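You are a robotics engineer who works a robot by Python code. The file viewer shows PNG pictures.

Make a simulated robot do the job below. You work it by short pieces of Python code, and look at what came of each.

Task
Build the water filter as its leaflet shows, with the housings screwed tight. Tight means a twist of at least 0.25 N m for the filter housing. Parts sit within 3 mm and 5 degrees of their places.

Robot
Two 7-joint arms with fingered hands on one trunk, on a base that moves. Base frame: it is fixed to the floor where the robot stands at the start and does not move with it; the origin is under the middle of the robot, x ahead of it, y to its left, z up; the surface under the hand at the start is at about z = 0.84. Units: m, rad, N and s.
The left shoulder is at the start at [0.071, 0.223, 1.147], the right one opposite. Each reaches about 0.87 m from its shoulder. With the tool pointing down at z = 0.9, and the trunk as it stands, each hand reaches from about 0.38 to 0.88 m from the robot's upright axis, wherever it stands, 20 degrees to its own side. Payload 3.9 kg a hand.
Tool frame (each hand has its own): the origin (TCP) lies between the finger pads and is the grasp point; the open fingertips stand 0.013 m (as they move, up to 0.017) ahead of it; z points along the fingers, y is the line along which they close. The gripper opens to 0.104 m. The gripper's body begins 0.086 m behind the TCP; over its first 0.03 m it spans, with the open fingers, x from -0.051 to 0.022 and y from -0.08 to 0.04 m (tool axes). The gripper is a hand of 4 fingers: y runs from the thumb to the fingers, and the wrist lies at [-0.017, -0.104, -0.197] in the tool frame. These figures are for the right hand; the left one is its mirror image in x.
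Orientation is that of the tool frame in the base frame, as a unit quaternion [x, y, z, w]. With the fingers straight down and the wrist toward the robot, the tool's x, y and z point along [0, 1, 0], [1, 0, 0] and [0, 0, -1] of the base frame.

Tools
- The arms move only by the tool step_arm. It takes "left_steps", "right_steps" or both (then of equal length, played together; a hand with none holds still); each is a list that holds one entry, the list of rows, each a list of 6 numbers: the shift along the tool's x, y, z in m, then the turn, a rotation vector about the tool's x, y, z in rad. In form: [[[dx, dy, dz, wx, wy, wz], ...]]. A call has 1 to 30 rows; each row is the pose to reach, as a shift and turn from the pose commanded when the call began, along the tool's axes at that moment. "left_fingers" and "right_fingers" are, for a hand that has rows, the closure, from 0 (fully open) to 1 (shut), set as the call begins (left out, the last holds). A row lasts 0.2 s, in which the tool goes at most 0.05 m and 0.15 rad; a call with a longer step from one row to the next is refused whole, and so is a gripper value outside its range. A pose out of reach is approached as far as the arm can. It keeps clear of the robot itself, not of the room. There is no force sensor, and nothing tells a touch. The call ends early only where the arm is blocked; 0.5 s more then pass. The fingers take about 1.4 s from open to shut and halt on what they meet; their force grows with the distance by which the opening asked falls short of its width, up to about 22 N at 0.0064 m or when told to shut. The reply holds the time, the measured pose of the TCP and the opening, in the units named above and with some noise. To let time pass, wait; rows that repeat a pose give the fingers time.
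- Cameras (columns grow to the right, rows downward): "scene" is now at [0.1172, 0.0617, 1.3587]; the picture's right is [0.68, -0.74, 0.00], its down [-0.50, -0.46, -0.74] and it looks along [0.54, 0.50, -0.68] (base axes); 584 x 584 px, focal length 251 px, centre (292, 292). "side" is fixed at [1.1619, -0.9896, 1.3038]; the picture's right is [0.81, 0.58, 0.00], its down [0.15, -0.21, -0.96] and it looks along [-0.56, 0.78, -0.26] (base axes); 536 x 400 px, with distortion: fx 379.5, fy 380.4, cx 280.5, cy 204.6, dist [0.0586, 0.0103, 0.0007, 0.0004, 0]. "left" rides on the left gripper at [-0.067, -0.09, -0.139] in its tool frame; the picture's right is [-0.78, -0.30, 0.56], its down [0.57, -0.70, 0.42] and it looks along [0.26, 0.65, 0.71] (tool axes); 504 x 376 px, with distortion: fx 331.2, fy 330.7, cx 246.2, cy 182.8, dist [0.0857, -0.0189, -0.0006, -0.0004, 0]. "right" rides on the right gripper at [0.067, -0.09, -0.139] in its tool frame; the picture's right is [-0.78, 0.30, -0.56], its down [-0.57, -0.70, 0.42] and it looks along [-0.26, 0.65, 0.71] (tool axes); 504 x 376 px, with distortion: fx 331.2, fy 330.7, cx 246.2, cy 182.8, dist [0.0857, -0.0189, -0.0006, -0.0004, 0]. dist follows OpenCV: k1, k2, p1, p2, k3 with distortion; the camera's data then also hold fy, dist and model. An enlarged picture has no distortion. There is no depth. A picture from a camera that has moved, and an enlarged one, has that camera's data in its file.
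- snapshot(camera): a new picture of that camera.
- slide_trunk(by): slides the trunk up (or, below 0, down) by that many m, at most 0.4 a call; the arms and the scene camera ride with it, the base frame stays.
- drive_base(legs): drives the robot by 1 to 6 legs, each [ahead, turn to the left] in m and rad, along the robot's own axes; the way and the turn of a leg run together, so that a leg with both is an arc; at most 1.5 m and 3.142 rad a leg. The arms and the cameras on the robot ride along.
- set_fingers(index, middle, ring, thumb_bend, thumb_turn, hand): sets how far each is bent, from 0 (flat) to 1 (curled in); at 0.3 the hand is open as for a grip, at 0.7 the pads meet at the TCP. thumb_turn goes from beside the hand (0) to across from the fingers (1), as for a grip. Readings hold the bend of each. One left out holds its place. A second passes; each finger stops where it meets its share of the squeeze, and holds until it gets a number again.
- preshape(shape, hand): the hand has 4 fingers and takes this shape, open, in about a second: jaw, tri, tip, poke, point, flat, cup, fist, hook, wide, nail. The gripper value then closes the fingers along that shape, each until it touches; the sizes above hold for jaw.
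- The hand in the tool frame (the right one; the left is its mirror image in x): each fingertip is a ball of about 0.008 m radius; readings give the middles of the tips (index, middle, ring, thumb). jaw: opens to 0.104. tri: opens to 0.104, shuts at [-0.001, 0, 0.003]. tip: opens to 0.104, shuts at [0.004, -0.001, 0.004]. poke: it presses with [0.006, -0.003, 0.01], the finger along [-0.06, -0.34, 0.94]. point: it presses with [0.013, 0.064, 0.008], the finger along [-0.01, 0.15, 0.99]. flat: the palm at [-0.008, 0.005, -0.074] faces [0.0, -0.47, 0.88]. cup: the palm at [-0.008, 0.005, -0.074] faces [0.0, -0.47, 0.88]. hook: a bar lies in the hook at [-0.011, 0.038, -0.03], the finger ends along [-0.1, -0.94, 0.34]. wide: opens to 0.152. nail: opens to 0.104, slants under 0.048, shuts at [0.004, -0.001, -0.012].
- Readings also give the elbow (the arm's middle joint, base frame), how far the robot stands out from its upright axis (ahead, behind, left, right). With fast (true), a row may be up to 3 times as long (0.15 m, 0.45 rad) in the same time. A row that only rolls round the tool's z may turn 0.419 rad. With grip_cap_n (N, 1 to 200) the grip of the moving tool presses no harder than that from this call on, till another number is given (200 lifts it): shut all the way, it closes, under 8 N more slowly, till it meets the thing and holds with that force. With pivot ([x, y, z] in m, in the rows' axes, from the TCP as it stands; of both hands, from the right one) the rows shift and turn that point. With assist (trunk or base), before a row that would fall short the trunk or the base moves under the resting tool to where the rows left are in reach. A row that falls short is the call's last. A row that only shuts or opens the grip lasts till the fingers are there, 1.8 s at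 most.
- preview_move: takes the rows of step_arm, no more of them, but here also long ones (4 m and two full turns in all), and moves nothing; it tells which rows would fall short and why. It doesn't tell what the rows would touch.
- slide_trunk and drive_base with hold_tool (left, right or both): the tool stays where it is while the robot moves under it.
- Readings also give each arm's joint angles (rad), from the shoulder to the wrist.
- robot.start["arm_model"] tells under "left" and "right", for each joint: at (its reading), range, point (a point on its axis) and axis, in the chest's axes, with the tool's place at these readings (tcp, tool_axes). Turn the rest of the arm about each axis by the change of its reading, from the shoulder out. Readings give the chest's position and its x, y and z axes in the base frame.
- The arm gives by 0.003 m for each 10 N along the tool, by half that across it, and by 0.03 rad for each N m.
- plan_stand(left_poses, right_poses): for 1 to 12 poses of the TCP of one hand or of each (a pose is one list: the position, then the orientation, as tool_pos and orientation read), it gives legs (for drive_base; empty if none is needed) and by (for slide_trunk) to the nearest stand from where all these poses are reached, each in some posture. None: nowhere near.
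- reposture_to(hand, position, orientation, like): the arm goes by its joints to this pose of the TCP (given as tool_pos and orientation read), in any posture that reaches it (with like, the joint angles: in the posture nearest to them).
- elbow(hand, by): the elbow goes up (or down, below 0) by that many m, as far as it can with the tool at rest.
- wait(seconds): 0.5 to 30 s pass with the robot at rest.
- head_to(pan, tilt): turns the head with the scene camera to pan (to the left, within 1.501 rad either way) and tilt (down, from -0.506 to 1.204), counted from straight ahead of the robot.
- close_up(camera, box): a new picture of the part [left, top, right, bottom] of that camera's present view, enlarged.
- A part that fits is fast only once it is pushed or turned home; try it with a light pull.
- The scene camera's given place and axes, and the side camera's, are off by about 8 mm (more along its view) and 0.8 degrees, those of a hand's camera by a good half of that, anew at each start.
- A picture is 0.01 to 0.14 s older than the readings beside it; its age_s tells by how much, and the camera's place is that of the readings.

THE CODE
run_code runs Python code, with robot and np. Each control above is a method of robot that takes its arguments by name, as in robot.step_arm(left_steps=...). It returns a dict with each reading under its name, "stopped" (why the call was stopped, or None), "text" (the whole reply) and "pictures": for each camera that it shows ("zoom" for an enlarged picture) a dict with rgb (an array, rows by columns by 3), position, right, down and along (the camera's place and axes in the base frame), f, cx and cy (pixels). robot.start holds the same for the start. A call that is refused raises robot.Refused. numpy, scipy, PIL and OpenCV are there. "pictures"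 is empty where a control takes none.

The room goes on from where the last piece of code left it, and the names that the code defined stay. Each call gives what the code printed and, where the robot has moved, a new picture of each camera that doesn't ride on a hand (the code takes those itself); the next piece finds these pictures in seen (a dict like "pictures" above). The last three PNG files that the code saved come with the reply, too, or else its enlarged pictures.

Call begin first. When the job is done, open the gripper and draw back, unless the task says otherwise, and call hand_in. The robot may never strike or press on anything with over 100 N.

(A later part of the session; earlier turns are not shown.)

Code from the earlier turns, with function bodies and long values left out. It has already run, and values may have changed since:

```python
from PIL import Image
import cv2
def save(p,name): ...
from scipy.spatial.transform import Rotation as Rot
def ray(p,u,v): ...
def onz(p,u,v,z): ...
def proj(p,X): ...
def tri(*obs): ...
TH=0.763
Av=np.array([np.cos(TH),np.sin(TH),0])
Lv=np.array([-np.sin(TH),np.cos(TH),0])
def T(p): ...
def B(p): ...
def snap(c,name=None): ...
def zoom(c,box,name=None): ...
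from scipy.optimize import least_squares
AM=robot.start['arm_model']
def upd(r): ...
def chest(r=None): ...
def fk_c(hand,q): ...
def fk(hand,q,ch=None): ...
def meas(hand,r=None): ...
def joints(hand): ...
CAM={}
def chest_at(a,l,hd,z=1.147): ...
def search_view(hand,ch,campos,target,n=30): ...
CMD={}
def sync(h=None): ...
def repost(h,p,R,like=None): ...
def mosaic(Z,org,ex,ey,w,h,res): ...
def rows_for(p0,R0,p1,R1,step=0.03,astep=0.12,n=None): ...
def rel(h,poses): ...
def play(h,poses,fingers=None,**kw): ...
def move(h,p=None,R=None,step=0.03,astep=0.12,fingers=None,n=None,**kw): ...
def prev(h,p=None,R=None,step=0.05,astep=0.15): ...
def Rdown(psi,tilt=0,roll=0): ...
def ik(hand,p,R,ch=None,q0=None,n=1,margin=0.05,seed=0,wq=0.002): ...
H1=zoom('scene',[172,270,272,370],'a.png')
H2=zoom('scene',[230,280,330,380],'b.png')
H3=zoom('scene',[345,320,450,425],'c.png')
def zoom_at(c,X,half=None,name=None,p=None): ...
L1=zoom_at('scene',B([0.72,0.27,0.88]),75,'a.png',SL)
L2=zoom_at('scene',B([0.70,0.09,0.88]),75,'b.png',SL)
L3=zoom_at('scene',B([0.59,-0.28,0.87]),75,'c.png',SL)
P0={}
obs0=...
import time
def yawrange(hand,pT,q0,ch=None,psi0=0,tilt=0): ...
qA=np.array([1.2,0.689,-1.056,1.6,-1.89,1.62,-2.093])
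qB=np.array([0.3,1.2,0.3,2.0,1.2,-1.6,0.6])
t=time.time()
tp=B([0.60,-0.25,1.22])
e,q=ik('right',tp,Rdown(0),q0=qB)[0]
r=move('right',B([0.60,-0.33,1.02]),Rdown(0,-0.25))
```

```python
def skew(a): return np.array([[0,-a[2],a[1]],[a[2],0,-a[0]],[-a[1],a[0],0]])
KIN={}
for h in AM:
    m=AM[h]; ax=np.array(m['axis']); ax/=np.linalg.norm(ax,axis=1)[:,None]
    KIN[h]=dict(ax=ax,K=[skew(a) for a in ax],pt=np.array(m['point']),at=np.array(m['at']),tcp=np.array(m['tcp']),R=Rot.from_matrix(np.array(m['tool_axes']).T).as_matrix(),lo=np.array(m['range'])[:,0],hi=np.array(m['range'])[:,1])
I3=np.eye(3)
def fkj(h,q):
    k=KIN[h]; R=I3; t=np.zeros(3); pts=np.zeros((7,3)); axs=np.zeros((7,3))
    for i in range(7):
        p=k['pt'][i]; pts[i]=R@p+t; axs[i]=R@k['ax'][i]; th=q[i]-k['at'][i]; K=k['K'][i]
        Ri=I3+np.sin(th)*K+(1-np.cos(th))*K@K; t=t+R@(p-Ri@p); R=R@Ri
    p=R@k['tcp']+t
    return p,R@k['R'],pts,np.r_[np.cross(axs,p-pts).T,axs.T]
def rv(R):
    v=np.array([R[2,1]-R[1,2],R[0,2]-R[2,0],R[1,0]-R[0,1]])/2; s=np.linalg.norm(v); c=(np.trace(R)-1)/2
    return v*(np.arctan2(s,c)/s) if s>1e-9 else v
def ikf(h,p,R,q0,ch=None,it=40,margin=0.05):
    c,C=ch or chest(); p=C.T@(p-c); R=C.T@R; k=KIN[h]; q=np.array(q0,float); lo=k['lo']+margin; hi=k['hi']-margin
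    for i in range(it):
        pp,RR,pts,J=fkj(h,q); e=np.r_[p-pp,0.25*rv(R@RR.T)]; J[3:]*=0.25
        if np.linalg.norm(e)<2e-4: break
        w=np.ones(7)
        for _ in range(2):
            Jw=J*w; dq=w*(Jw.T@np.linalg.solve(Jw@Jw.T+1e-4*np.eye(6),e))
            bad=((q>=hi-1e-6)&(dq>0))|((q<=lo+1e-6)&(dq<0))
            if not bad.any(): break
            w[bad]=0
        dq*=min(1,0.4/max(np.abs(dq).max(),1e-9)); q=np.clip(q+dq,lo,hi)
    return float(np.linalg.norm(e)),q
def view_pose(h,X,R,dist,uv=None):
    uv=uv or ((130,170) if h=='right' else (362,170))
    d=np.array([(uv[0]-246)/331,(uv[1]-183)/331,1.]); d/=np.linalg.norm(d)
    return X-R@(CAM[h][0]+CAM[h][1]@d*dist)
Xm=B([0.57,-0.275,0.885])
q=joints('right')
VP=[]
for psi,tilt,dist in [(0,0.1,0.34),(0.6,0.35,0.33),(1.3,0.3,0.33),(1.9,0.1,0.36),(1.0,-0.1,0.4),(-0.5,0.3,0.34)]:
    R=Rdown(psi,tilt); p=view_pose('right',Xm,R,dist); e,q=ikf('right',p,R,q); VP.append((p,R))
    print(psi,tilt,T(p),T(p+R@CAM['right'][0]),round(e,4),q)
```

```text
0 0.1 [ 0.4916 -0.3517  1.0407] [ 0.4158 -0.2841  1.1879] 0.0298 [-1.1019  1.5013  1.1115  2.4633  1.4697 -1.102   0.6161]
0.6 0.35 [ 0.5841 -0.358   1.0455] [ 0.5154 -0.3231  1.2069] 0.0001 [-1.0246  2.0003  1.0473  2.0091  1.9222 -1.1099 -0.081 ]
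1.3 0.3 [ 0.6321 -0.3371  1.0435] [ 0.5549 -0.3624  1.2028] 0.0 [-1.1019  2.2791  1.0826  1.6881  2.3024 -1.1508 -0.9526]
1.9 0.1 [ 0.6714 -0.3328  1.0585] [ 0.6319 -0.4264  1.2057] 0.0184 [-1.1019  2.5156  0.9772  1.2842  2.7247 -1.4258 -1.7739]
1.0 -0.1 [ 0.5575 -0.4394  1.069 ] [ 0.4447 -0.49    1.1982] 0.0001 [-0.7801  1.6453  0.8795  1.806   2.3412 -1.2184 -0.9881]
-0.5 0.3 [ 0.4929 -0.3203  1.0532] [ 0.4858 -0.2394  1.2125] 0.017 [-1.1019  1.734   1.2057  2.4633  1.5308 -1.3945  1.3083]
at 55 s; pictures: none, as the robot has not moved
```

```python
def yawrange(hand,pT,ch=None,tilt=0):
    c,C=ch or chest(); sh=T(c+C@np.array([0.07,0.223 if hand=='left' else -0.223,0])); psi0=np.arctan2(pT[1]-sh[1],pT[0]-sh[0])
    e,q=ikf(hand,B(pT),Rdown(psi0,tilt),qB,ch,it=100)
    if e>0.002: return None
    res=[]
    for sg in (-1,1):
        qq=q.copy(); psi=psi0
        while abs(psi-psi0)<3.2:
            e,q2=ikf(hand,B(pT),Rdown(psi+sg*0.1,tilt),qq,ch)
            if e>0.002 or np.abs(q2-qq).max()>0.5: break
            qq=q2; psi+=sg*0.1
        res.append(round(np.degrees(psi)))
    return res
pts=[(0.55,-0.37,0.89),(0.55,-0.37,1.08),(0.61,-0.40,0.91),(0.55,-0.18,0.99),(0.685,0.1,0.85),(0.88,0.12,0.85),(0.86,0.39,0.87),(0.556,0.34,0.85),(0.59,0.26,1.08)]
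print(pts)
for st in [(0.112,0,-0.45,1.2),(0.112,0,-0.45,1.28),(0.13,-0.03,-0.55,1.25),(0.112,-0.08,-0.4,1.25),(0.14,-0.06,-0.6,1.25)]:
    ch=chest_at(*st); print(st,[yawrange('left',p,ch) for p in pts],'R',[yawrange('right',p,ch) for p in pts[:5]])
```

```text
[(0.55, -0.37, 0.89), (0.55, -0.37, 1.08), (0.61, -0.4, 0.91), (0.55, -0.18, 0.99), (0.685, 0.1, 0.85), (0.88, 0.12, 0.85), (0.86, 0.39, 0.87), (0.556, 0.34, 0.85), (0.59, 0.26, 1.08)]
(0.112, 0, -0.45, 1.2) [[-160, 52], [-172, 58], [-128, 27], [-235, 46], [-193, 99], [-96, 98], [-60, 118], [-152, 214], None] R [[-125, 167], [-165, 167], [-144, 126], [-137, 190], [-11, 74]]
(0.112, 0, -0.45, 1.28) [[-149, 35], [-172, 63], [-117, 15], [-235, 29], [-193, 174], [-79, 87], [-43, 101], [-152, 214], None] R [[-125, 167], [-160, 167], [-149, 108], [-68, 190], [11, 52]]
(0.13, -0.03, -0.55, 1.25) [[-195, 34], [-224, 85], [-157, 49], [-235, 23], [-187, 180], [-98, 114], [-49, 117], [-142, 224], [-135, 26]] R [[-111, 170], [-157, 170], [-118, 123], [-94, 192], None]
(0.112, -0.08, -0.4, 1.25) [[-196, 33], [-219, 90], [-153, 54], [-227, 30], [-183, 184], [-72, 94], [-26, 95], [-144, 223], [-123, 210]] R [[-105, 176], [-150, 176], [-113, 174], [-47, 199], None]
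(0.14, -0.06, -0.6, 1.25) [[-247, 28], [-247, 85], [-185, 38], [-49, 25], [-181, 186], [-105, 130], [-45, 121], [-136, 231], [-127, 217]] R [[-102, 173], [-153, 173], [-110, 131], [-51, 196], None]
at 55 s; pictures: none, as the robot has not moved
```

```python
r=upd(robot.slide_trunk(by=0.07))
r=upd(robot.drive_base(legs=[[0,-0.75],[0.035,0],[0,0.22]])); sync()
r=upd(robot.head_to(pan=0.35,tilt=0.8))
print(r['text']); print(T([*r['robot x, y, heading'][:2],0]),r['robot x, y, heading'][2]-TH)
```

```text
time: 62.0
left_tool_pos: [0.4882, 0.5447, 1.199]
left_orientation: [0.617, 0.787, 0.001, 0.0]
left_finger_gap: 0.1037
left_shape: jaw
left_bend: [0.3, 0.3, 0.3, 0.3, 0.98]
left_fingertips: [[-0.0126, 0.0589, 0.0027], [0.0115, 0.0603, 0.0041], [0.0351, 0.0591, 0.0006], [-0.0001, -0.06, 0.0015]]
left_joint angles: [-0.127, 1.4, 0.515, 2.346, 1.318, -1.456, 0.654]
left_elbow: [0.0702, 0.5975, 1.2372]
right_tool_pos: [0.6668, -0.1254, 1.0904]
right_orientation: [0.611, 0.782, 0.098, 0.076]
right_finger_gap: 0.1037
right_shape: jaw
right_bend: [0.3, 0.3, 0.3, 0.3, 0.98]
right_fingertips: [[0.0119, 0.0587, 0.003], [-0.0113, 0.0599, 0.0043], [-0.0351, 0.0601, 0.0], [-0.0001, -0.0597, 0.0007]]
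right_joint angles: [-0.401, 1.225, 0.227, 2.485, 0.649, -1.019, 0.808]
right_elbow: [0.2597, -0.3917, 1.1858]
trunk travel left (down, up): [-0.726, 0.214]
robot x, y, heading: [0.1177, 0.0828, 0.24]
stands out: [0.556, 0.235, 0.583, 0.574]
chest position: [0.1179, 0.0819, 1.2722]
chest axes: [[0.971, 0.2391, -0.0001], [-0.2391, 0.971, 0.0001], [0.0001, 0.0, 1.0]]
head pan, tilt: [0.351, 0.799]
[ 0.1423 -0.0215  0.    ] -0.523
at 62 s; pictures: scene, side
```

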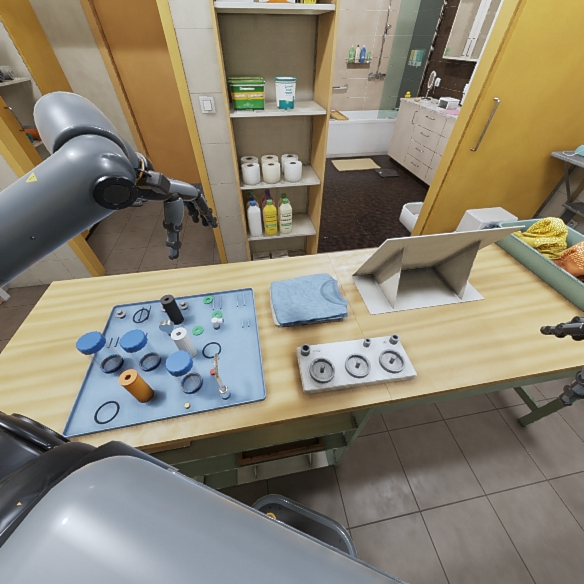

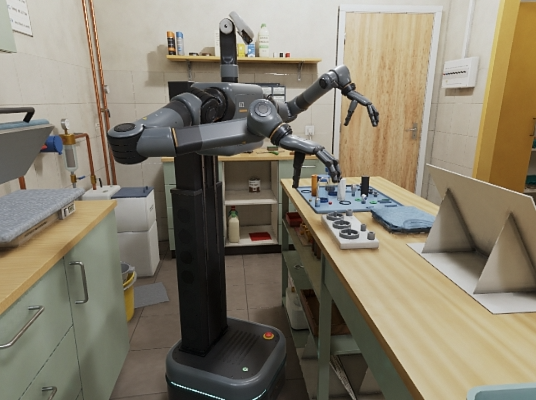

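```python
q=joints('left'); VP=[]
for psi,tilt,dist in [(0.0,0.25,0.33),(-0.6,0.0,0.33),(-1.2,0.3,0.32),(-2.0,0.25,0.33),(-2.7,0.1,0.33),(-1.3,-0.2,0.38)]:
    R=Rdown(psi,tilt); p=view_pose('left',Xm,R,dist); e,q=ikf('left',p,R,q,it=100); VP.append((p,R))
    print(psi,tilt,T(p),T(p+R@CAM['left'][0]),round(e,4),q)
r=repost('left',B([0.70,0.05,1.19]),Rdown(-0.5),joints('left'))
print(joints('left'), T(meas('left')[0]))
print(prev('left',*VP[0])['text'])
```

```text
0.0 0.25 [ 0.5197 -0.2006  1.0427] [ 0.4665 -0.2652  1.1982] 0.2104 [-1.1019  2.5156  1.2298  2.4633  1.383  -1.1849  2.2628]
-0.6 0.0 [ 0.5396 -0.164   1.0253] [ 0.4288 -0.1666  1.1628] 0.0329 [-1.1019  2.5156  0.8947  2.4633  0.762  -0.8345  1.8769]
-1.2 0.3 [ 0.6247 -0.2111  1.0354] [ 0.548  -0.1923  1.1933] 0.0555 [-1.1019  2.5156  1.0537  2.188   1.5495 -0.6244  0.6617]
-2.0 0.25 [ 0.6586 -0.2602  1.0427] [ 0.6219 -0.185   1.1982] 0.1067 [-1.1019  2.5156  1.1385  2.0606  2.0814 -0.5781 -0.536 ]
-2.7 0.1 [ 0.6681 -0.311   1.0334] [ 0.709  -0.2201  1.1792] 0.1743 [-1.1019  2.5156  1.185   1.982   2.4801 -0.7099 -1.4742]
-1.3 -0.2 [ 0.6034 -0.1115  1.041 ] [ 0.5102 -0.0174  1.1579] 0.0039 [-0.5054  2.5156  0.3565  2.4152  2.8123  0.1338 -0.7004]
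[-0.159  1.349  0.539  2.452  1.276 -1.504  0.731] [0.6992 0.0509 1.1912]
left hand would fall short: row 2, 3, 4, 6, 7 (row 2: joint 1, 4 at its end (1 is at the shoulder); short by 0.013 m and 0.017 rad; another posture of the arm reaches the last pose; with assist the robot looks for a place from which the rows are in reach)
left fingertips at the last pose, as now bent (base frame): [[0.563, 0.245, 1.025], [0.548, 0.262, 1.024], [0.532, 0.28, 1.028], [0.472, 0.174, 1.057]]
at 63 s; pictures: scene, side
```

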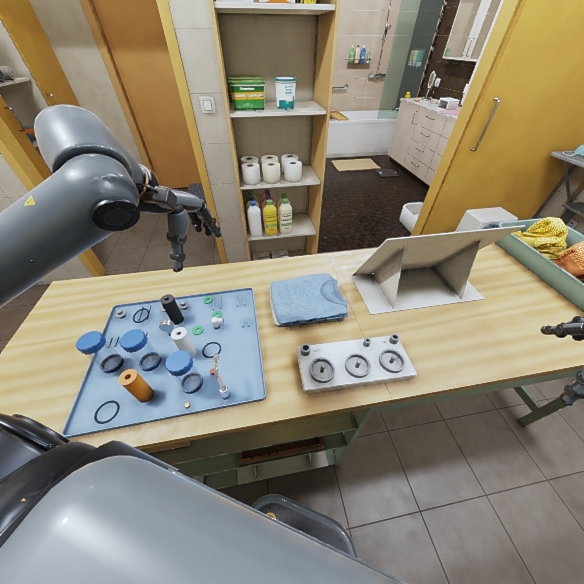

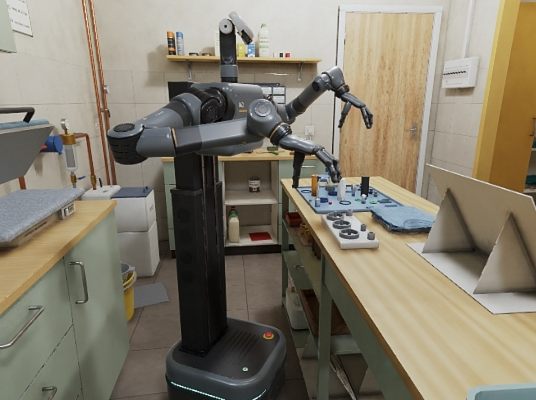

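```python
r=upd(robot.drive_base(legs=[[0,0.83],[-0.06,0],[0,-0.70]])); sync()
print(T([*r['robot x, y, heading'][:2],0]),r['robot x, y, heading'][2]-TH)
r=upd(robot.head_to(pan=0.15,tilt=0.8))
print([yawrange('left',p) for p in pts],'R',[yawrange('right',p) for p in pts[:5]])
q=joints('left'); VP=[]
for psi,tilt,dist in [(0.2,0.35,0.30),(-0.6,0.15,0.30),(-1.2,0.3,0.30),(-2.0,0.25,0.30),(-2.7,0.1,0.31),(-1.3,-0.1,0.35)]:
    R=Rdown(psi,tilt); p=view_pose('left',Xm,R,dist); e,q=ikf('left',p,R,qB,it=100); VP.append((p,R))
    print(psi,tilt,T(p),T(p+R@CAM['left'][0]),round(e,4),q)
print(T(meas('left')[0]),T(meas('right')[0]))
```

```text
[ 0.087  -0.0399  0.    ] -0.379
[[-150, 45], [-173, 74], [-118, 19], [-229, 52], [-188, 178], [-59, 73], [-18, 79], [-152, 215], [-119, 202]] R [[-120, 172], [-155, 172], [-151, 113], [-92, 194], None]
0.2 0.35 [ 0.5281 -0.2084  1.0177] [ 0.5043 -0.2792  1.1777] 0.0 [ 0.9314  0.6062 -1.0046  2.0774  0.8842 -1.9481  1.9777]
-0.6 0.15 [ 0.5673 -0.184   1.0095] [ 0.4743 -0.1988  1.1589] 0.0 [ 0.7483  0.7812 -0.9317  2.1832  0.6554 -1.5573  1.0847]
-1.2 0.3 [ 0.6261 -0.2163  1.0161] [ 0.5494 -0.1975  1.1741] 0.0 [ 0.9578  0.6696 -0.8784  1.774   1.0809 -1.4544  0.2954]
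-2.0 0.25 [ 0.6539 -0.2684  1.0142] [ 0.6172 -0.1931  1.1697] 0.0 [ 1.1472  0.4699 -0.8861  1.3264  1.4071 -1.4463 -0.6759]
-2.7 0.1 [ 0.6597 -0.3143  1.0156] [ 0.7006 -0.2234  1.1614] 0.0091 [ 1.443   0.0844 -0.8154  0.4855  1.5925 -1.6873 -1.6705]
-1.3 -0.1 [ 0.6119 -0.1453  1.0316] [ 0.5219 -0.0631  1.1594] 0.0 [ 0.4457  0.8835 -0.4982  2.1852  1.0398 -1.1672  0.0546]
[0.6278 0.1071 1.1907] [ 0.4088 -0.5311  1.0897]
at 69 s; pictures: scene, side
```

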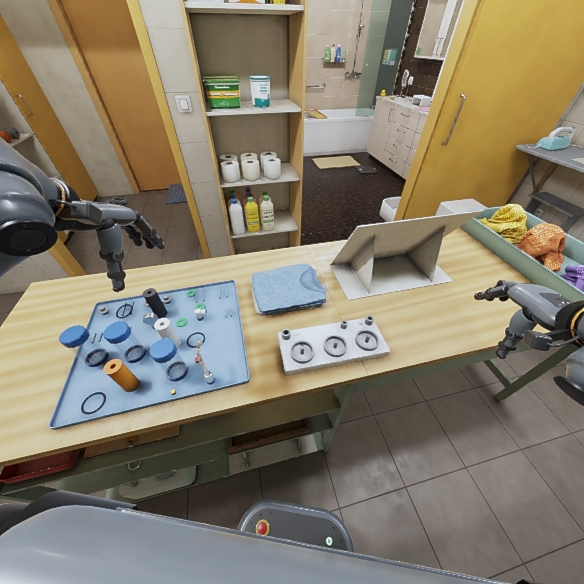

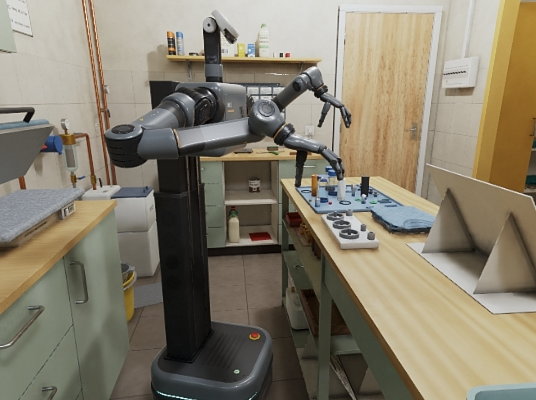

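```python
SS=snap('scene')
Sm=[zoom_at('scene',B([0.57,l,0.885]),49,None,SS) for l in (-0.19,-0.275,-0.37)]
r=repost('left',B([0.64,-0.12,1.12]),Rdown(-0.6),[0.75,0.78,-0.9,2.1,0.66,-1.55,1.08])
print(joints('left'))
VL=[]
def grab(h,targets,half=55):
    p=snap(h); zs=[zoom_at(h,X,half,None,p) for X in targets]
    d=dict(h=h,p=p,z=zs,cmd=CMD[h],meas=meas(h),q=joints(h),ch=chest())
    cp=CMD[h][1].T@(p['position']-CMD[h][0]); 
    print('cmd-meas',T(CMD[h][0]-meas(h)[0]),'fk-meas',T(fk(h,joints(h))[0]-meas(h)[0]),'cam',cp,'rot',rv(meas(h)[1].T@CMD[h][1]),rv((CMD[h][1]@CAM[h][1]).T@np.stack([p['right'],p['down'],p['along']],1)))
    return d
TG=[B([0.58,-0.17,0.89]),B([0.58,-0.29,0.89]),B([0.58,-0.38,0.89])]
for i in [1,5,2,3]:
    move('left',*VP[i]); upd(robot.wait(seconds=0.5)); VL.append(grab('left',TG,70))
save(VL[0]['p'],'a.png'); save(VL[2]['p'],'b.png'); save(VL[3]['z'][1],'c.png')
```

```text
[ 0.75   1.04  -0.621  2.264  0.876 -1.494  0.927]
cmd-meas [0.0015 0.0013 0.0013] fk-meas [-0.0008 -0.0003  0.0011] cam [-0.0699 -0.0895 -0.1388] rot [-0.0003 -0.0035  0.0034] [-0.0031 -0.0047 -0.0018]
cmd-meas [ 0.0002 -0.0005  0.0003] fk-meas [ 0.0007 -0.0011  0.0001] cam [-0.0665 -0.0913 -0.1389] rot [ 0.004  -0.0006 -0.0035] [ 0.0028 -0.0054 -0.0025]
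cmd-meas [ 0.0007 -0.0003 -0.0007] fk-meas [ 0.0003  0.0002 -0.0004] cam [-0.0675 -0.0906 -0.1388] rot [-0.0007  0.0013 -0.0001] [-0.0031 -0.0007 -0.0018]
cmd-meas [0.0005 0.0001 0.0005] fk-meas [ 0.0001  0.0004 -0.0005] cam [-0.0672 -0.0883 -0.1384] rot [ 0.0034  0.0027 -0.0042] [ 0.0015 -0.0005 -0.0039]
at 80 s; pictures: scene, side, a.png, b.png, c.png
```

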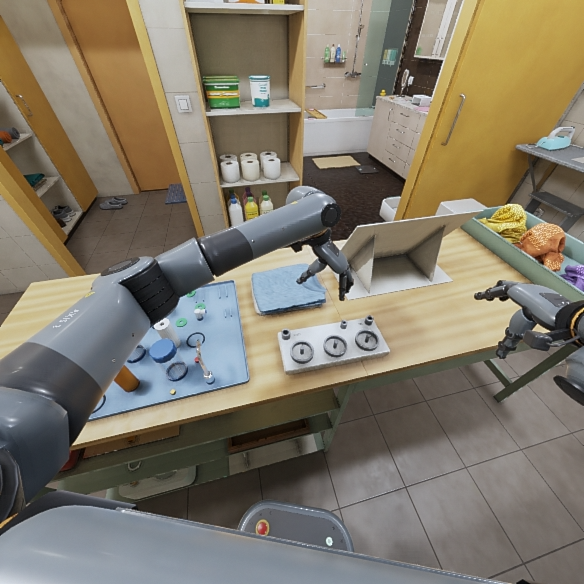

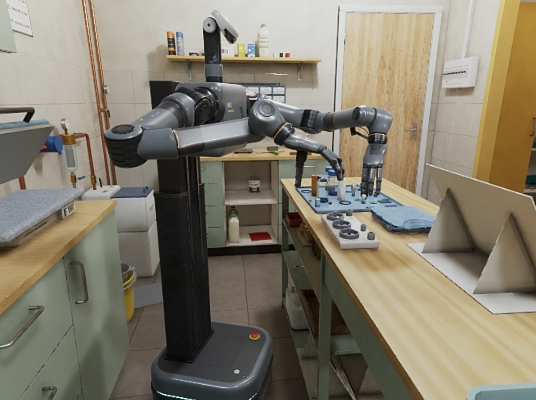

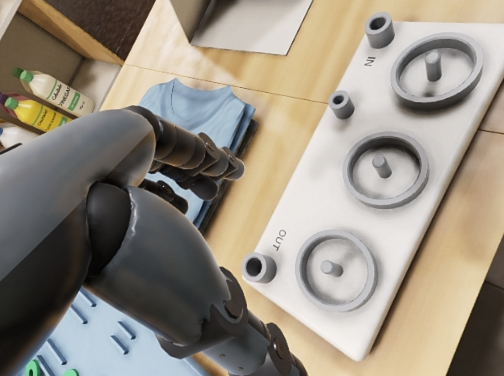

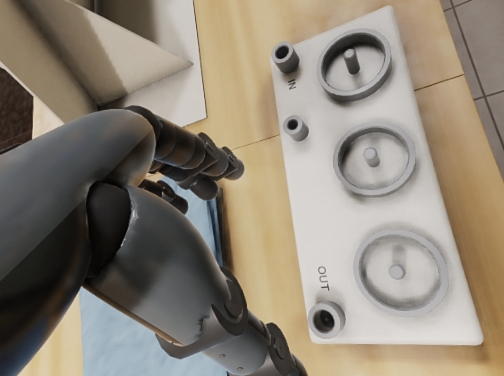

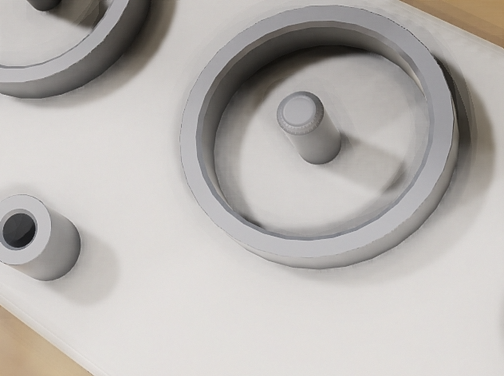

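```python
from scipy import ndimage
MOUNT={'left':(np.array([-0.067,-0.09,-0.139]),Rot.from_matrix(CAM['left'][1]).as_matrix()),'right':(np.array([0.067,-0.09,-0.139]),Rot.from_matrix(CAM['right'][1]).as_matrix())}
def setpose(p,pos,R):
    q=dict(p); q['position']=np.array(pos); q['right'],q['down'],q['along']=R[:,0].copy(),R[:,1].copy(),R[:,2].copy(); return q
def camR(p): return Rot.from_matrix(np.stack([p['right'],p['down'],p['along']],1)).as_matrix()
def hand_fix(p,h,pose,mount=None):
    m=mount or MOUNT[h]; return setpose(p,pose[0]+pose[1]@m[0],pose[1]@m[1])
a0=hand_fix(VL[0]['p'],'left',VL[0]['cmd']); a2=hand_fix(VL[2]['p'],'left',VL[2]['cmd'])
F={}
for k,u0,u2 in [('pIN',(379,23),(282,52)),('pG',(338,99),(293,124)),('pOUT',(254,267),(324,321)),('post1',(433,59),(350,54)),('post2',(379,162),(370,153)),('post3',(327,267),(397,271))]:
    F[k],e=tri((a0,*u0),(a2,*u2)); print(k,T(F[k]),e)
def rect(p,C,half,res=0.0001,ex=None,ey=None):
    ex=-Lv if ex is None else ex; ey=-Av if ey is None else ey
    n=int(round(half/res)); g=np.arange(-n,n+1)*res; U,V=np.meshgrid(g,g)
    X=C+U.reshape(-1,1)*ex+V.reshape(-1,1)*ey
    uv=proj(p,X).astype(np.float32).reshape(U.shape+(2,))
    im=cv2.remap(np.asarray(p['rgb']).astype(np.uint8),uv[...,0],uv[...,1],cv2.INTER_CUBIC,borderMode=cv2.BORDER_REPLICATE)
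    H,W=p['rgb'].shape[:2]
    return im,(uv[...,0]>=0)&(uv[...,0]<W)&(uv[...,1]>=0)&(uv[...,1]<H)
def gray(im): return im.astype(np.float32).mean(2)
def fitcirc(p,C,r,sign=1,search=0.005,chan=gray,res=0.0001,fixr=False,tol=0.0006,cap=12):
    im,ok=rect(p,C,r+search+0.002,res); g=cv2.GaussianBlur(chan(im).astype(np.float32),(0,0),1.5); n=im.shape[0]//2
    gx=cv2.Sobel(g,cv2.CV_32F,1,0)/8*ok; gy=cv2.Sobel(g,cv2.CV_32F,0,1)/8*ok
    mag=np.hypot(gx,gy); sc=np.minimum(mag,cap/4)/(mag+1e-6); nx,ny=gx*sc,gy*sc
    m=int(r/res)+6; yy,xx=np.mgrid[-m:m+1,-m:m+1]; rr=np.hypot(xx,yy)+1e-6; w=np.exp(-0.5*((rr-r/res)/2.)**2)
    S=sign*(cv2.filter2D(nx,-1,(w*xx/rr).astype(np.float32))+cv2.filter2D(ny,-1,(w*yy/rr).astype(np.float32)))
    yy,xx=np.mgrid[-n:n+1,-n:n+1]; S[np.hypot(xx,yy)>search/res]=-1e9
    cy,cx=np.unravel_index(np.argmax(S),S.shape); cx=float(cx); cy=float(cy); R=r/res
    th=np.linspace(0,2*np.pi,120,endpoint=False); c,s=np.cos(th),np.sin(th)
    for it in range(3):
        d=np.arange(-tol/res,tol/res+.1,0.25); X=cx+(R+d[None])*c[:,None]; Y=cy+(R+d[None])*s[:,None]
        G=sign*(ndimage.map_coordinates(gx,[Y,X],order=1)*c[:,None]+ndimage.map_coordinates(gy,[Y,X],order=1)*s[:,None])
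        j=G.argmax(1); gm=G.max(1); k=(gm>0.5)&(j>0)&(j<len(d)-1)
        if k.sum()<15: return None
        px=X[np.arange(120),j][k]; py=Y[np.arange(120),j][k]; ww=np.sqrt(np.minimum(gm[k],4)/4)
        f=lambda v:ww*(np.hypot(px-v[0],py-v[1])-(r/res if fixr else v[2]))
        sol=least_squares(f,[cx,cy,R],loss='cauchy',f_scale=1.0); cx,cy,R=sol.x
        if fixr: R=r/res
    inl=(np.abs(sol.fun)<1.5).sum()/120
    vis=im.copy(); 
    for x,y in zip(cx+R*c[::3],cy+R*s[::3]): cv2.circle(vis,(int(round(x)),int(round(y))),1,(255,0,0),-1)
    return dict(C=C+(cx-n)*res*(-Lv)+(cy-n)*res*(-Av),r=R*res,inl=inl,vis=vis)
def sheet(ims,name,h=200,cols=6):
    ims=[cv2.resize(np.asarray(i).astype(np.uint8),(int(i.shape[1]*h/i.shape[0]),h),interpolation=cv2.INTER_AREA if i.shape[0]>h else cv2.INTER_CUBIC) for i in ims]
    w=max(i.shape[1] for i in ims); rows=(len(ims)+cols-1)//cols; out=np.zeros((rows*h,min(cols,len(ims))*w,3),np.uint8)
    for k,i in enumerate(ims): out[k//cols*h:k//cols*h+h,k%cols*w:k%cols*w+i.shape[1]]=i
    Image.fromarray(out).save(name)
def bestpic(ps,X,rad=0):
    sc=[]
    for p in ps:
        u,v=proj(p,X)[0]; H,W=p['rgb'].shape[:2]; m=min(u,W-u,v,H-v)/p['f']*np.linalg.norm(X-p['position'])
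        sc.append(p['f']+m if m>rad else m)
    return ps[int(np.argmax(sc))]
ims=[]
for v in VL:
    ps=[hand_fix(p,'left',v['cmd']) for p in v['z']+[v['p']]]
    for k in F: ims.append(rect(bestpic(ps,F[k],0.012),F[k],0.015)[0])
sheet(ims,'a.png',160)
```

```text
pIN [ 0.6188 -0.4253  0.8766] [0.00023700774854623565, 0.0002370077485461001]
pG [ 0.6197 -0.3379  0.8849] [0.0006295162247644053, 0.0006295162247643419]
pOUT [ 0.6282 -0.16    0.8808] [0.0008117294357851017, 0.0008117294357850962]
post1 [ 0.5555 -0.3857  0.8847] [0.0009778854296603884, 0.0009778854296604907]
post2 [ 0.5597 -0.2878  0.8868] [0.000980005482115095, 0.000980005482114965]
post3 [ 0.5633 -0.1913  0.8883] [0.001189109916696585, 0.0011891099166966277]
at 80 s; pictures: a.png
```

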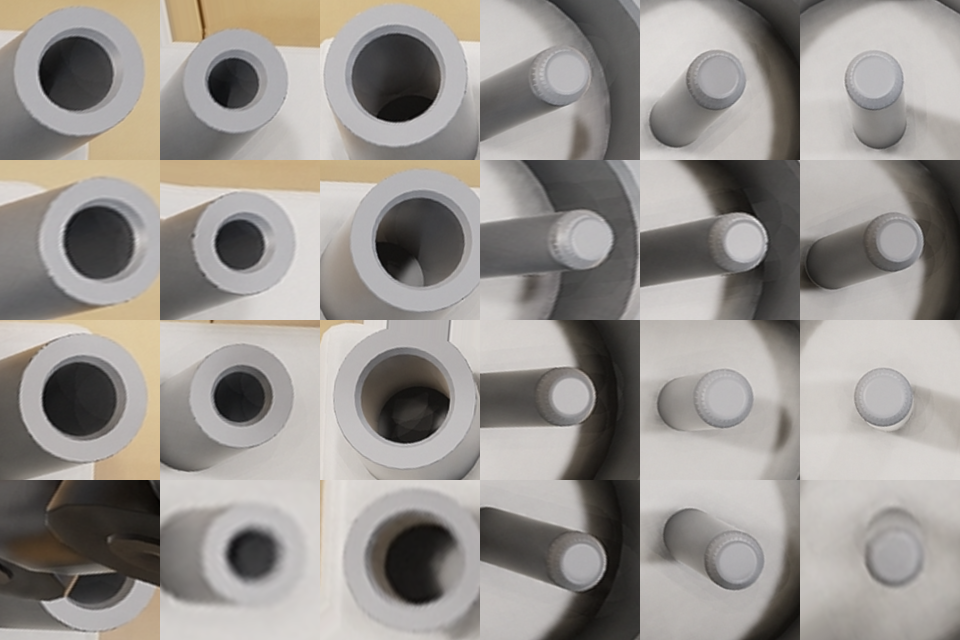

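```python
def okpath(h,p,R):
    t=prev(h,p,R)['text']; 
    if 'fall short' in t: print('preview:',t[:250]); return False
    return True
for psi,tilt,roll,dist,X in [(-2.3,0.0,0.0,0.27,[0.58,-0.22,0.885]),(-1.5,0.45,0.3,0.27,[0.58,-0.3,0.885]),(-1.0,0.1,-0.25,0.27,[0.58,-0.33,0.885]),(-0.3,0.3,0.25,0.27,[0.58,-0.3,0.885]),(0.4,0.2,0.0,0.27,[0.58,-0.23,0.885]),(-0.8,0.2,0.0,0.42,[0.58,-0.27,0.885])]:
    R=Rdown(psi,tilt,roll); p=view_pose('left',B(X),R,dist); print(T(p))
    if p[2]<0.965: p[2]=0.965
    if okpath('left',p,R):
        move('left',p,R); upd(robot.wait(seconds=0.5)); VL.append(grab('left',TG,70))
sheet([v['p']['rgb'] for v in VL[4:]],'a.png',250,3)
```

```text
[ 0.6711 -0.2271  0.9748]
cmd-meas [-0.0003 -0.0012 -0.0002] fk-meas [-0.0009 -0.0003  0.0007] cam [-0.0688 -0.0881 -0.1388] rot [0.     0.     0.0022] [-0.0034 -0.0029 -0.0046]
[ 0.6225 -0.2937  1.0057]
cmd-meas [-0.001   0.0002  0.    ] fk-meas [-0.0012  0.0005 -0.0008] cam [-0.0675 -0.0897 -0.1397] rot [0.0006 0.0027 0.0016] [ 0.0005 -0.0022 -0.0062]
[ 0.6319 -0.2393  0.9592]
cmd-meas [-0.0005  0.0012 -0.0001] fk-meas [0.0005 0.0014 0.0007] cam [-0.0667 -0.0892 -0.1401] rot [ 0.0003  0.0017 -0.0046] [ 0.001   0.0014 -0.0018]
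[ 0.5733 -0.2475  1.0017]
cmd-meas [0.0006 0.0007 0.0003] fk-meas [-0.0016 -0.0008 -0.0007] cam [-0.0682 -0.0904 -0.139 ] rot [-0.0011  0.0002 -0.0027] [ 0.0012  0.001  -0.0029]
[ 0.5181 -0.1773  0.9841]
cmd-meas [-0.0002 -0.0002  0.0005] fk-meas [-0.0016 -0.0005 -0.0012] cam [-0.0669 -0.0905 -0.1383] rot [0.0001 0.0028 0.0029] [ 0.001  -0.0009 -0.0028]
[ 0.5722 -0.1513  1.1239]
cmd-meas [0.0006 0.0004 0.0003] fk-meas [0.0009 0.0014 0.001 ] cam [-0.0668 -0.0893 -0.1379] rot [-0.0025  0.0025  0.0012] [-0.0006  0.0008 -0.0045]
at 95 s; pictures: scene, side, a.png
```

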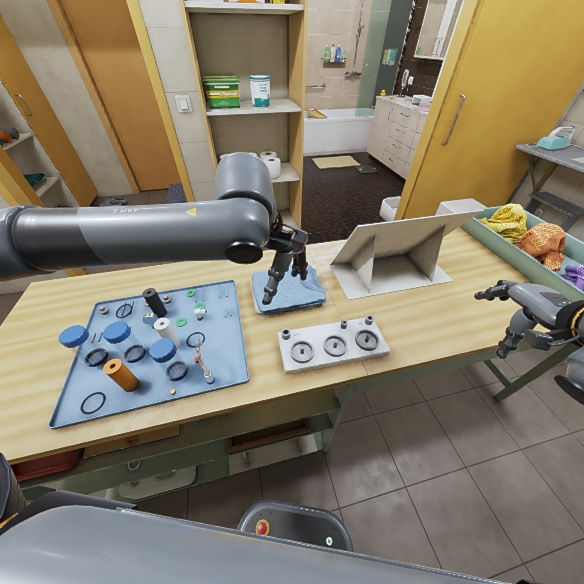

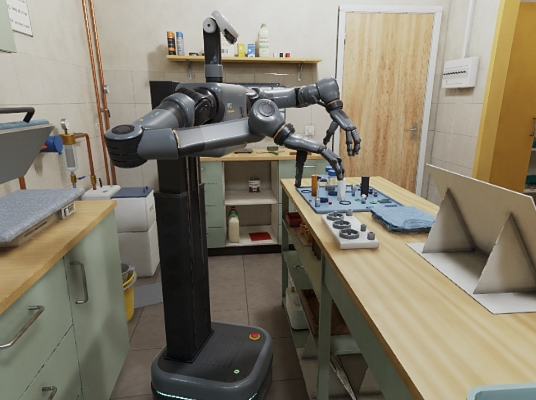

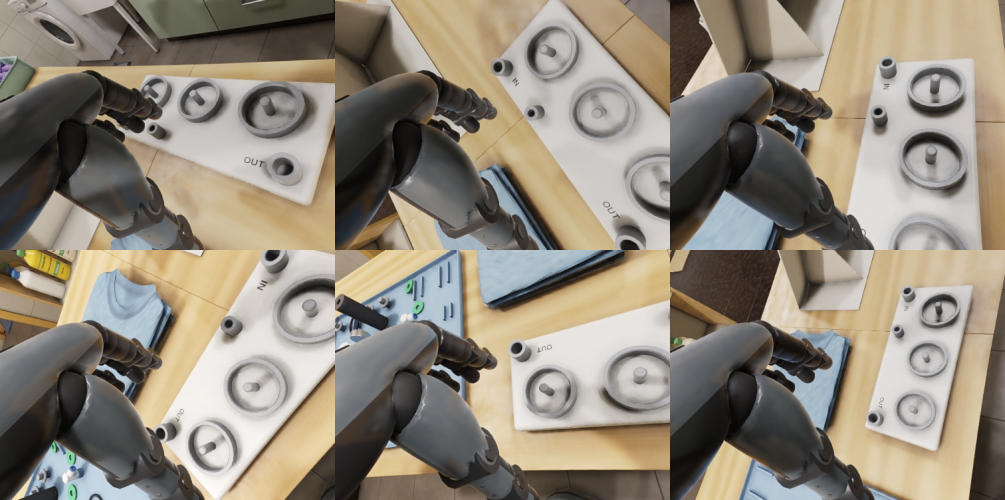

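```python
def fitrings(p,C,rs,search=0.005,res=0.0001,tol=0.0005,free=True,chan=None,sig=1.3):
    rs=list(np.atleast_1d(rs)); im,ok=rect(p,C,max(rs)+search+0.002,res); n=im.shape[0]//2
    ok=cv2.erode(ok.astype(np.uint8),np.ones((9,9)))
    g=im.astype(np.float32) if chan is None else chan(im.astype(np.float32))[...,None]
    g=cv2.GaussianBlur(g,(0,0),sig); g=g.reshape(im.shape[0],im.shape[1],-1)
    gx=np.stack([cv2.Sobel(g[...,i],cv2.CV_32F,1,0)/8*ok for i in range(g.shape[2])],-1); gy=np.stack([cv2.Sobel(g[...,i],cv2.CV_32F,0,1)/8*ok for i in range(g.shape[2])],-1)
    A=(gx*gx).mean(2); Bq=(gx*gy).mean(2); D=(gy*gy).mean(2); m2=A+D; sc=1/(m2+2.0)
    m=int(max(rs)/res)+7; yy,xx=np.mgrid[-m:m+1,-m:m+1]; rr=np.hypot(xx,yy)+1e-6; w=sum(np.exp(-0.5*((rr-r/res)/2.)**2) for r in rs)
    c2=((xx*xx-yy*yy)/rr**2*w).astype(np.float32); s2=(2*xx*yy/rr**2*w).astype(np.float32)
    S=cv2.filter2D(((A-D)*sc).astype(np.float32),-1,c2)+cv2.filter2D((2*Bq*sc).astype(np.float32),-1,s2)
    yy,xx=np.mgrid[-n:n+1,-n:n+1]; S[np.hypot(xx,yy)>search/res]=-1e9
    cy,cx=np.unravel_index(np.argmax(S),S.shape); v=np.r_[cx,cy,np.array(rs)/res].astype(float); r0=v[2:].copy()
    th=np.linspace(0,2*np.pi,120,endpoint=False); c,s=np.cos(th),np.sin(th)
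    for it in range(3):
        PX=[];PY=[];WW=[];ID=[]; d=np.arange(-tol/res,tol/res+.1,0.25)
        for i in range(len(rs)):
            X=v[0]+(v[2+i]+d[None])*c[:,None]; Y=v[1]+(v[2+i]+d[None])*s[:,None]; mc=lambda a:ndimage.map_coordinates(a,[Y,X],order=1)
            G=np.sqrt(np.maximum(mc(A)*(c*c)[:,None]+2*mc(Bq)*(c*s)[:,None]+mc(D)*(s*s)[:,None],0))
            j=G.argmax(1); gm=G.max(1); k=(gm>0.7)&(j>0)&(j<len(d)-1)
            PX+=list(X[np.arange(120),j][k]); PY+=list(Y[np.arange(120),j][k]); WW+=list(np.sqrt(np.minimum(gm[k],3)/3)); ID+=[i]*int(k.sum())
        if len(PX)<20: return None
        PX,PY,WW,ID=map(np.array,(PX,PY,WW,ID))
        f=lambda u:np.r_[WW*(np.hypot(PX-u[0],PY-u[1])-u[2+ID]),(u[2:]-r0)*(0.2 if free else 50)]
        sol=least_squares(f,v,loss='cauchy',f_scale=1.0); v=sol.x
    inl=(np.abs(sol.fun[:len(PX)])<1.5).sum()/120/len(rs)
    vis=im.copy(); t=max(1,im.shape[0]//200)
    for R in v[2:]:
        for x,y in zip(v[0]+R*c[::5],v[1]+R*s[::5]): cv2.circle(vis,(int(round(x)),int(round(y))),t,(255,0,0),-1)
    return dict(C=C+(v[0]-n)*res*(-Lv)+(v[1]-n)*res*(-Av),r=v[2:]*res,inl=inl,vis=vis)
FR={'pIN':[0.0085,0.012],'pG':[0.006,0.0098],'pOUT':[0.0096,0.0133]}
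for i in '123':
    F['s'+i]=F['post'+i]*[1,1,0]+[0,0,0.876]; FR['s'+i]=[0.0292,0.0338]
for k in ['pIN','pG','pOUT']: F[k][2]=0.882
ims=[]
for v in VL[:4]:
    ps=[hand_fix(p,'left',v['cmd']) for p in v['z']+[v['p']]]
    for k in FR:
        o=fitrings(bestpic(ps,F[k],max(FR[k])),F[k],FR[k],0.008)
        if o: ims.append(o['vis']); print(k,T(o['C']),o['r'],round(o['inl'],2))
sheet(ims,'a.png',170)
```

```text
pIN [ 0.6177 -0.421   0.882 ] [0.0079 0.012 ] 0.71
pG [ 0.6211 -0.3386  0.882 ] [0.0059 0.0099] 0.74
pOUT [ 0.6285 -0.1593  0.882 ] [0.0094 0.0134] 0.78
s1 [ 0.5551 -0.3833  0.876 ] [0.0291 0.0333] 0.68
s2 [ 0.5592 -0.2867  0.876 ] [0.029  0.0333] 0.87
s3 [ 0.5635 -0.1903  0.876 ] [0.029  0.0332] 0.7
pIN [ 0.6168 -0.423   0.882 ] [0.0078 0.0118] 0.64
pG [ 0.6202 -0.3417  0.882 ] [0.0058 0.0097] 0.74
pOUT [ 0.6277 -0.1637  0.882 ] [0.0094 0.0134] 0.77
s1 [ 0.555  -0.3851  0.876 ] [0.0288 0.0331] 0.64
s2 [ 0.5589 -0.2896  0.876 ] [0.0288 0.033 ] 0.71
s3 [ 0.563 -0.194  0.876] [0.0289 0.0332] 0.69
pIN [ 0.6179 -0.4219  0.882 ] [0.0079 0.0119] 0.79
pG [ 0.6212 -0.3396  0.882 ] [0.0059 0.0099] 0.82
pOUT [ 0.6284 -0.161   0.882 ] [0.0094 0.0133] 0.72
s1 [ 0.556  -0.3842  0.876 ] [0.0289 0.0332] 0.87
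s2 [ 0.56   -0.2881  0.876 ] [0.0289 0.0332] 0.82
s3 [ 0.564  -0.1922  0.876 ] [0.0289 0.0333] 0.64
pIN [ 0.6177 -0.4237  0.882 ] [0.0081 0.012 ] 0.33
pG [ 0.6206 -0.3421  0.882 ] [0.0053 0.01  ] 0.56
pOUT [ 0.6281 -0.1629  0.882 ] [0.0094 0.0135] 0.7
s1 [ 0.5561 -0.386   0.876 ] [0.0289 0.0331] 0.78
s2 [ 0.56  -0.29   0.876] [0.0289 0.0332] 0.88
s3 [ 0.5641 -0.1941  0.876 ] [0.0288 0.0337] 0.41
at 95 s; pictures: a.png
```

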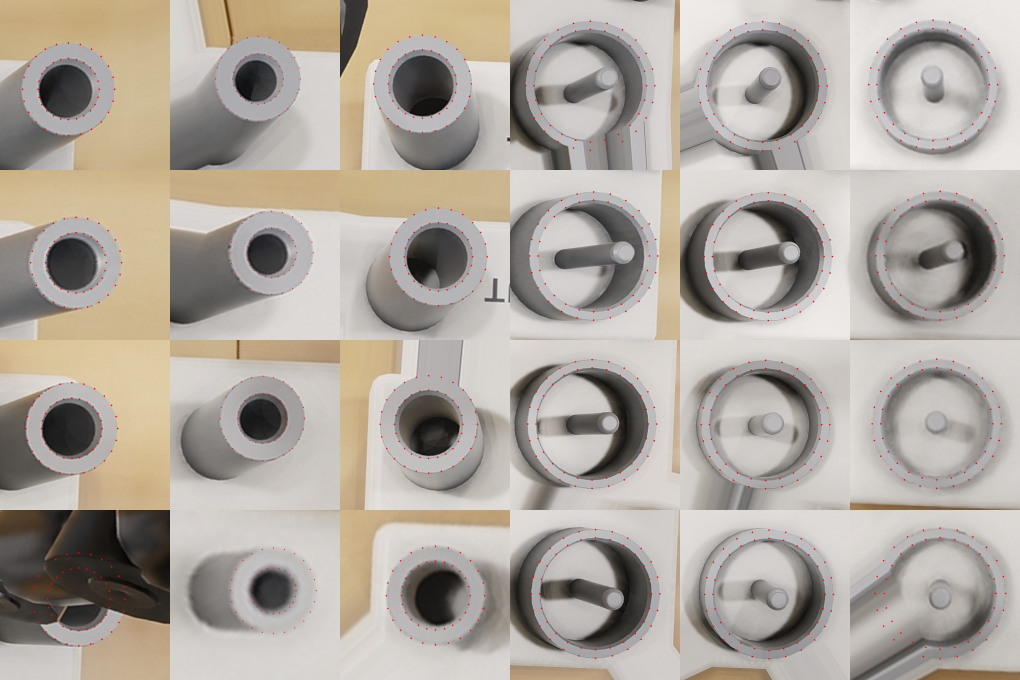

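```python
FR.update({'pIN':[0.0079,0.0119],'pG':[0.0059,0.0099],'pOUT':[0.0094,0.0134]})
for i in '123': FR['s'+i]=[0.0289,0.0332]
def detect(views,h,keys,search=0.008,minl=0.55):
    O=[]
    for i,v in enumerate(views):
        ps=[hand_fix(p,h,v['cmd']) for p in v['z']+[v['p']]]
        for k in keys:
            p=bestpic(ps,F[k],max(FR[k])*0.8); u=proj(p,F[k])[0]
            if not(0<u[0]<504 and 0<u[1]<376): continue
            o=fitrings(p,F[k],FR[k],search)
            if o and o['inl']>minl:
                d=camR(p).T@(o['C']-p['position']); O.append((i,k,d[:2]/d[2],o['r'],d[2]))
    return O
def BA(views,h,O,fixF=False,sp=0.0004,sr=0.002):
    keys=sorted({o[1] for o in O}); n=len(views); m0=MOUNT[h]
    def unpack(x):
        m=(m0[0]+x[:3],m0[1]@Rot.from_rotvec(x[3:6]).as_matrix()); dv=x[6:6+6*n].reshape(n,6); Fs={k:F[k]+x[6+6*n+3*j:9+6*n+3*j] for j,k in enumerate(keys)}
        return m,dv,Fs
    def f(x):
        m,dv,Fs=unpack(x); cams=[]
        for i,v in enumerate(views):
            R=v['cmd'][1]@Rot.from_rotvec(dv[i,3:]).as_matrix(); p=v['cmd'][0]+dv[i,:3]; cams.append((p+R@m[0],R@m[1]))
        res=[]
        for i,k,d,_,_ in O:
            c=cams[i][1].T@(Fs[k]-cams[i][0]); res+=list((c[:2]/c[2]-d)/0.0004)
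        return np.r_[res,(dv[:,:3]/sp).ravel(),(dv[:,3:]/sr).ravel(),x[:3]/0.01,x[3:6]/0.02,x[6+6*n:]/(0.0001 if fixF else 0.05)]
    s=least_squares(f,np.zeros(6+6*n+3*len(keys)),loss='soft_l1',x_scale=0.001)
    m,dv,Fs=unpack(s.x); cov=np.linalg.inv(s.jac.T@s.jac)
    print('rms',np.sqrt(np.mean(s.fun[:2*len(O)]**2)),'mount d',s.x[:6],'sd',np.sqrt(np.diag(cov))[:6],'F sd',np.sqrt(np.diag(cov))[-3:])
    return m,dv,Fs
for it in range(2):
    OL=detect(VL,'left',list(FR),0.008 if it==0 else 0.003); print(len(OL))
    m,dv,Fs=BA(VL,'left',OL); MOUNT['left']=m; F.update(Fs)
print(dv*1000); print(MOUNT['left'])
for k in FR: print(k,T(F[k]),np.mean([o[3] for o in OL if o[1]==k],0))
```

```text
43
rms 0.414073013665844 mount d [-0.0039  0.0005 -0.0026  0.0001 -0.0025  0.0021] sd [0.0007 0.0008 0.0014 0.0033 0.0023 0.0041] F sd [0.0004 0.0004 0.0009]
45
rms 0.45182886518234494 mount d [ 0.0002 -0.0004  0.0004  0.0019 -0.0004  0.0001] sd [0.0007 0.0007 0.0014 0.003  0.0023 0.0039] F sd [0.0004 0.0004 0.0009]
[[ 0.1487 -0.1547 -0.5221  0.6498  1.0653 -1.0661]
 [ 0.9033  0.444   0.2849 -2.618   2.2316  1.3523]
 [-0.5623  0.176   0.3139  2.9823  0.0088  0.4829]
 [-0.1404 -0.189  -0.2536 -0.1367 -1.4581  0.5994]
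 [-0.3665  0.1212  0.0703  0.0542 -0.7535 -2.6628]
 [ 0.6791 -0.1588  0.0843 -1.5432  0.5261 -1.6013]
 [ 0.098   0.0891 -0.0317 -0.5326 -0.2531  3.3285]
 [-0.0807 -0.2349  0.1697  0.1407 -0.5193  1.5271]
 [ 0.0284 -0.02    0.0242 -0.38   -0.1671 -0.3202]
 [-0.1819  0.0242 -0.3155  1.8088 -0.1464 -1.1169]]
(array([-0.0707, -0.0899, -0.1412]), array([[-0.7729,  0.577 ,  0.2639],
       [-0.2988, -0.6979,  0.6509],
       [ 0.5597,  0.4242,  0.7119]]))
pIN [ 0.6131 -0.4186  0.8909] [0.0077 0.0116]
pG [ 0.6165 -0.3385  0.8911] [0.0056 0.0096]
pOUT [ 0.6241 -0.1637  0.8909] [0.0092 0.0131]
s1 [ 0.5528 -0.3831  0.8828] [0.0285 0.0327]
s2 [ 0.5569 -0.2884  0.8831] [0.0285 0.0327]
s3 [ 0.561  -0.1938  0.8832] [0.0285 0.0327]
at 95 s; pictures: none, as the robot has not moved
```

```python
VT=[]
def tiles(h,p,Xs,half=60):
    zs=[]
    for X in Xs:
        u,v=proj(p,X)[0]
        if not (0<u<504 and 0<v<376): continue
        if any((lambda w:(60<w[0]<444 and 50<w[1]<326))(proj(z,X)[0]) for z in zs): continue
        zs.append(zoom_at(h,X,half,None,p))
    return zs
trk=['o1','o2','o3','w1','w2','w3','red','yel','c1','c3','elb','white','black','orange','h1','h2','h3']
def survey(psi,tilt,X,dist,roll=0):
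    R=Rdown(psi,tilt,roll); p=view_pose('left',B(X),R,dist,(370,185)); p[2]=max(p[2],1.05); print(T(p))
    if okpath('left',p,R):
        move('left',p,R); upd(robot.wait(seconds=0.5)); pic=snap('left')
        VT.append(dict(p=pic,z=tiles('left',hand_fix(pic,'left',CMD['left']),[P0[k] for k in trk]),cmd=CMD['left'],meas=meas('left')))
survey(-0.6,0.35,[0.68,0.13,0.86],0.40)
survey(0.3,0.3,[0.80,0.14,0.86],0.38)
survey(0.5,0.3,[0.80,0.30,0.86],0.38)
survey(1.3,0.35,[0.65,0.28,0.86],0.42)
survey(-1.2,0.35,[0.78,0.22,0.86],0.42)
sheet([v['p']['rgb'] for v in VT],'a.png',300,3); print([len(v['z']) for v in VT])
```

```text
[0.696  0.2083 1.094 ]
[0.7418 0.1987 1.0726]
[0.7313 0.3459 1.0726]
[0.5694 0.2667 1.1137]
[0.8366 0.279  1.1137]
[11, 9, 5, 7, 7]
at 111 s; pictures: scene, side, a.png
```

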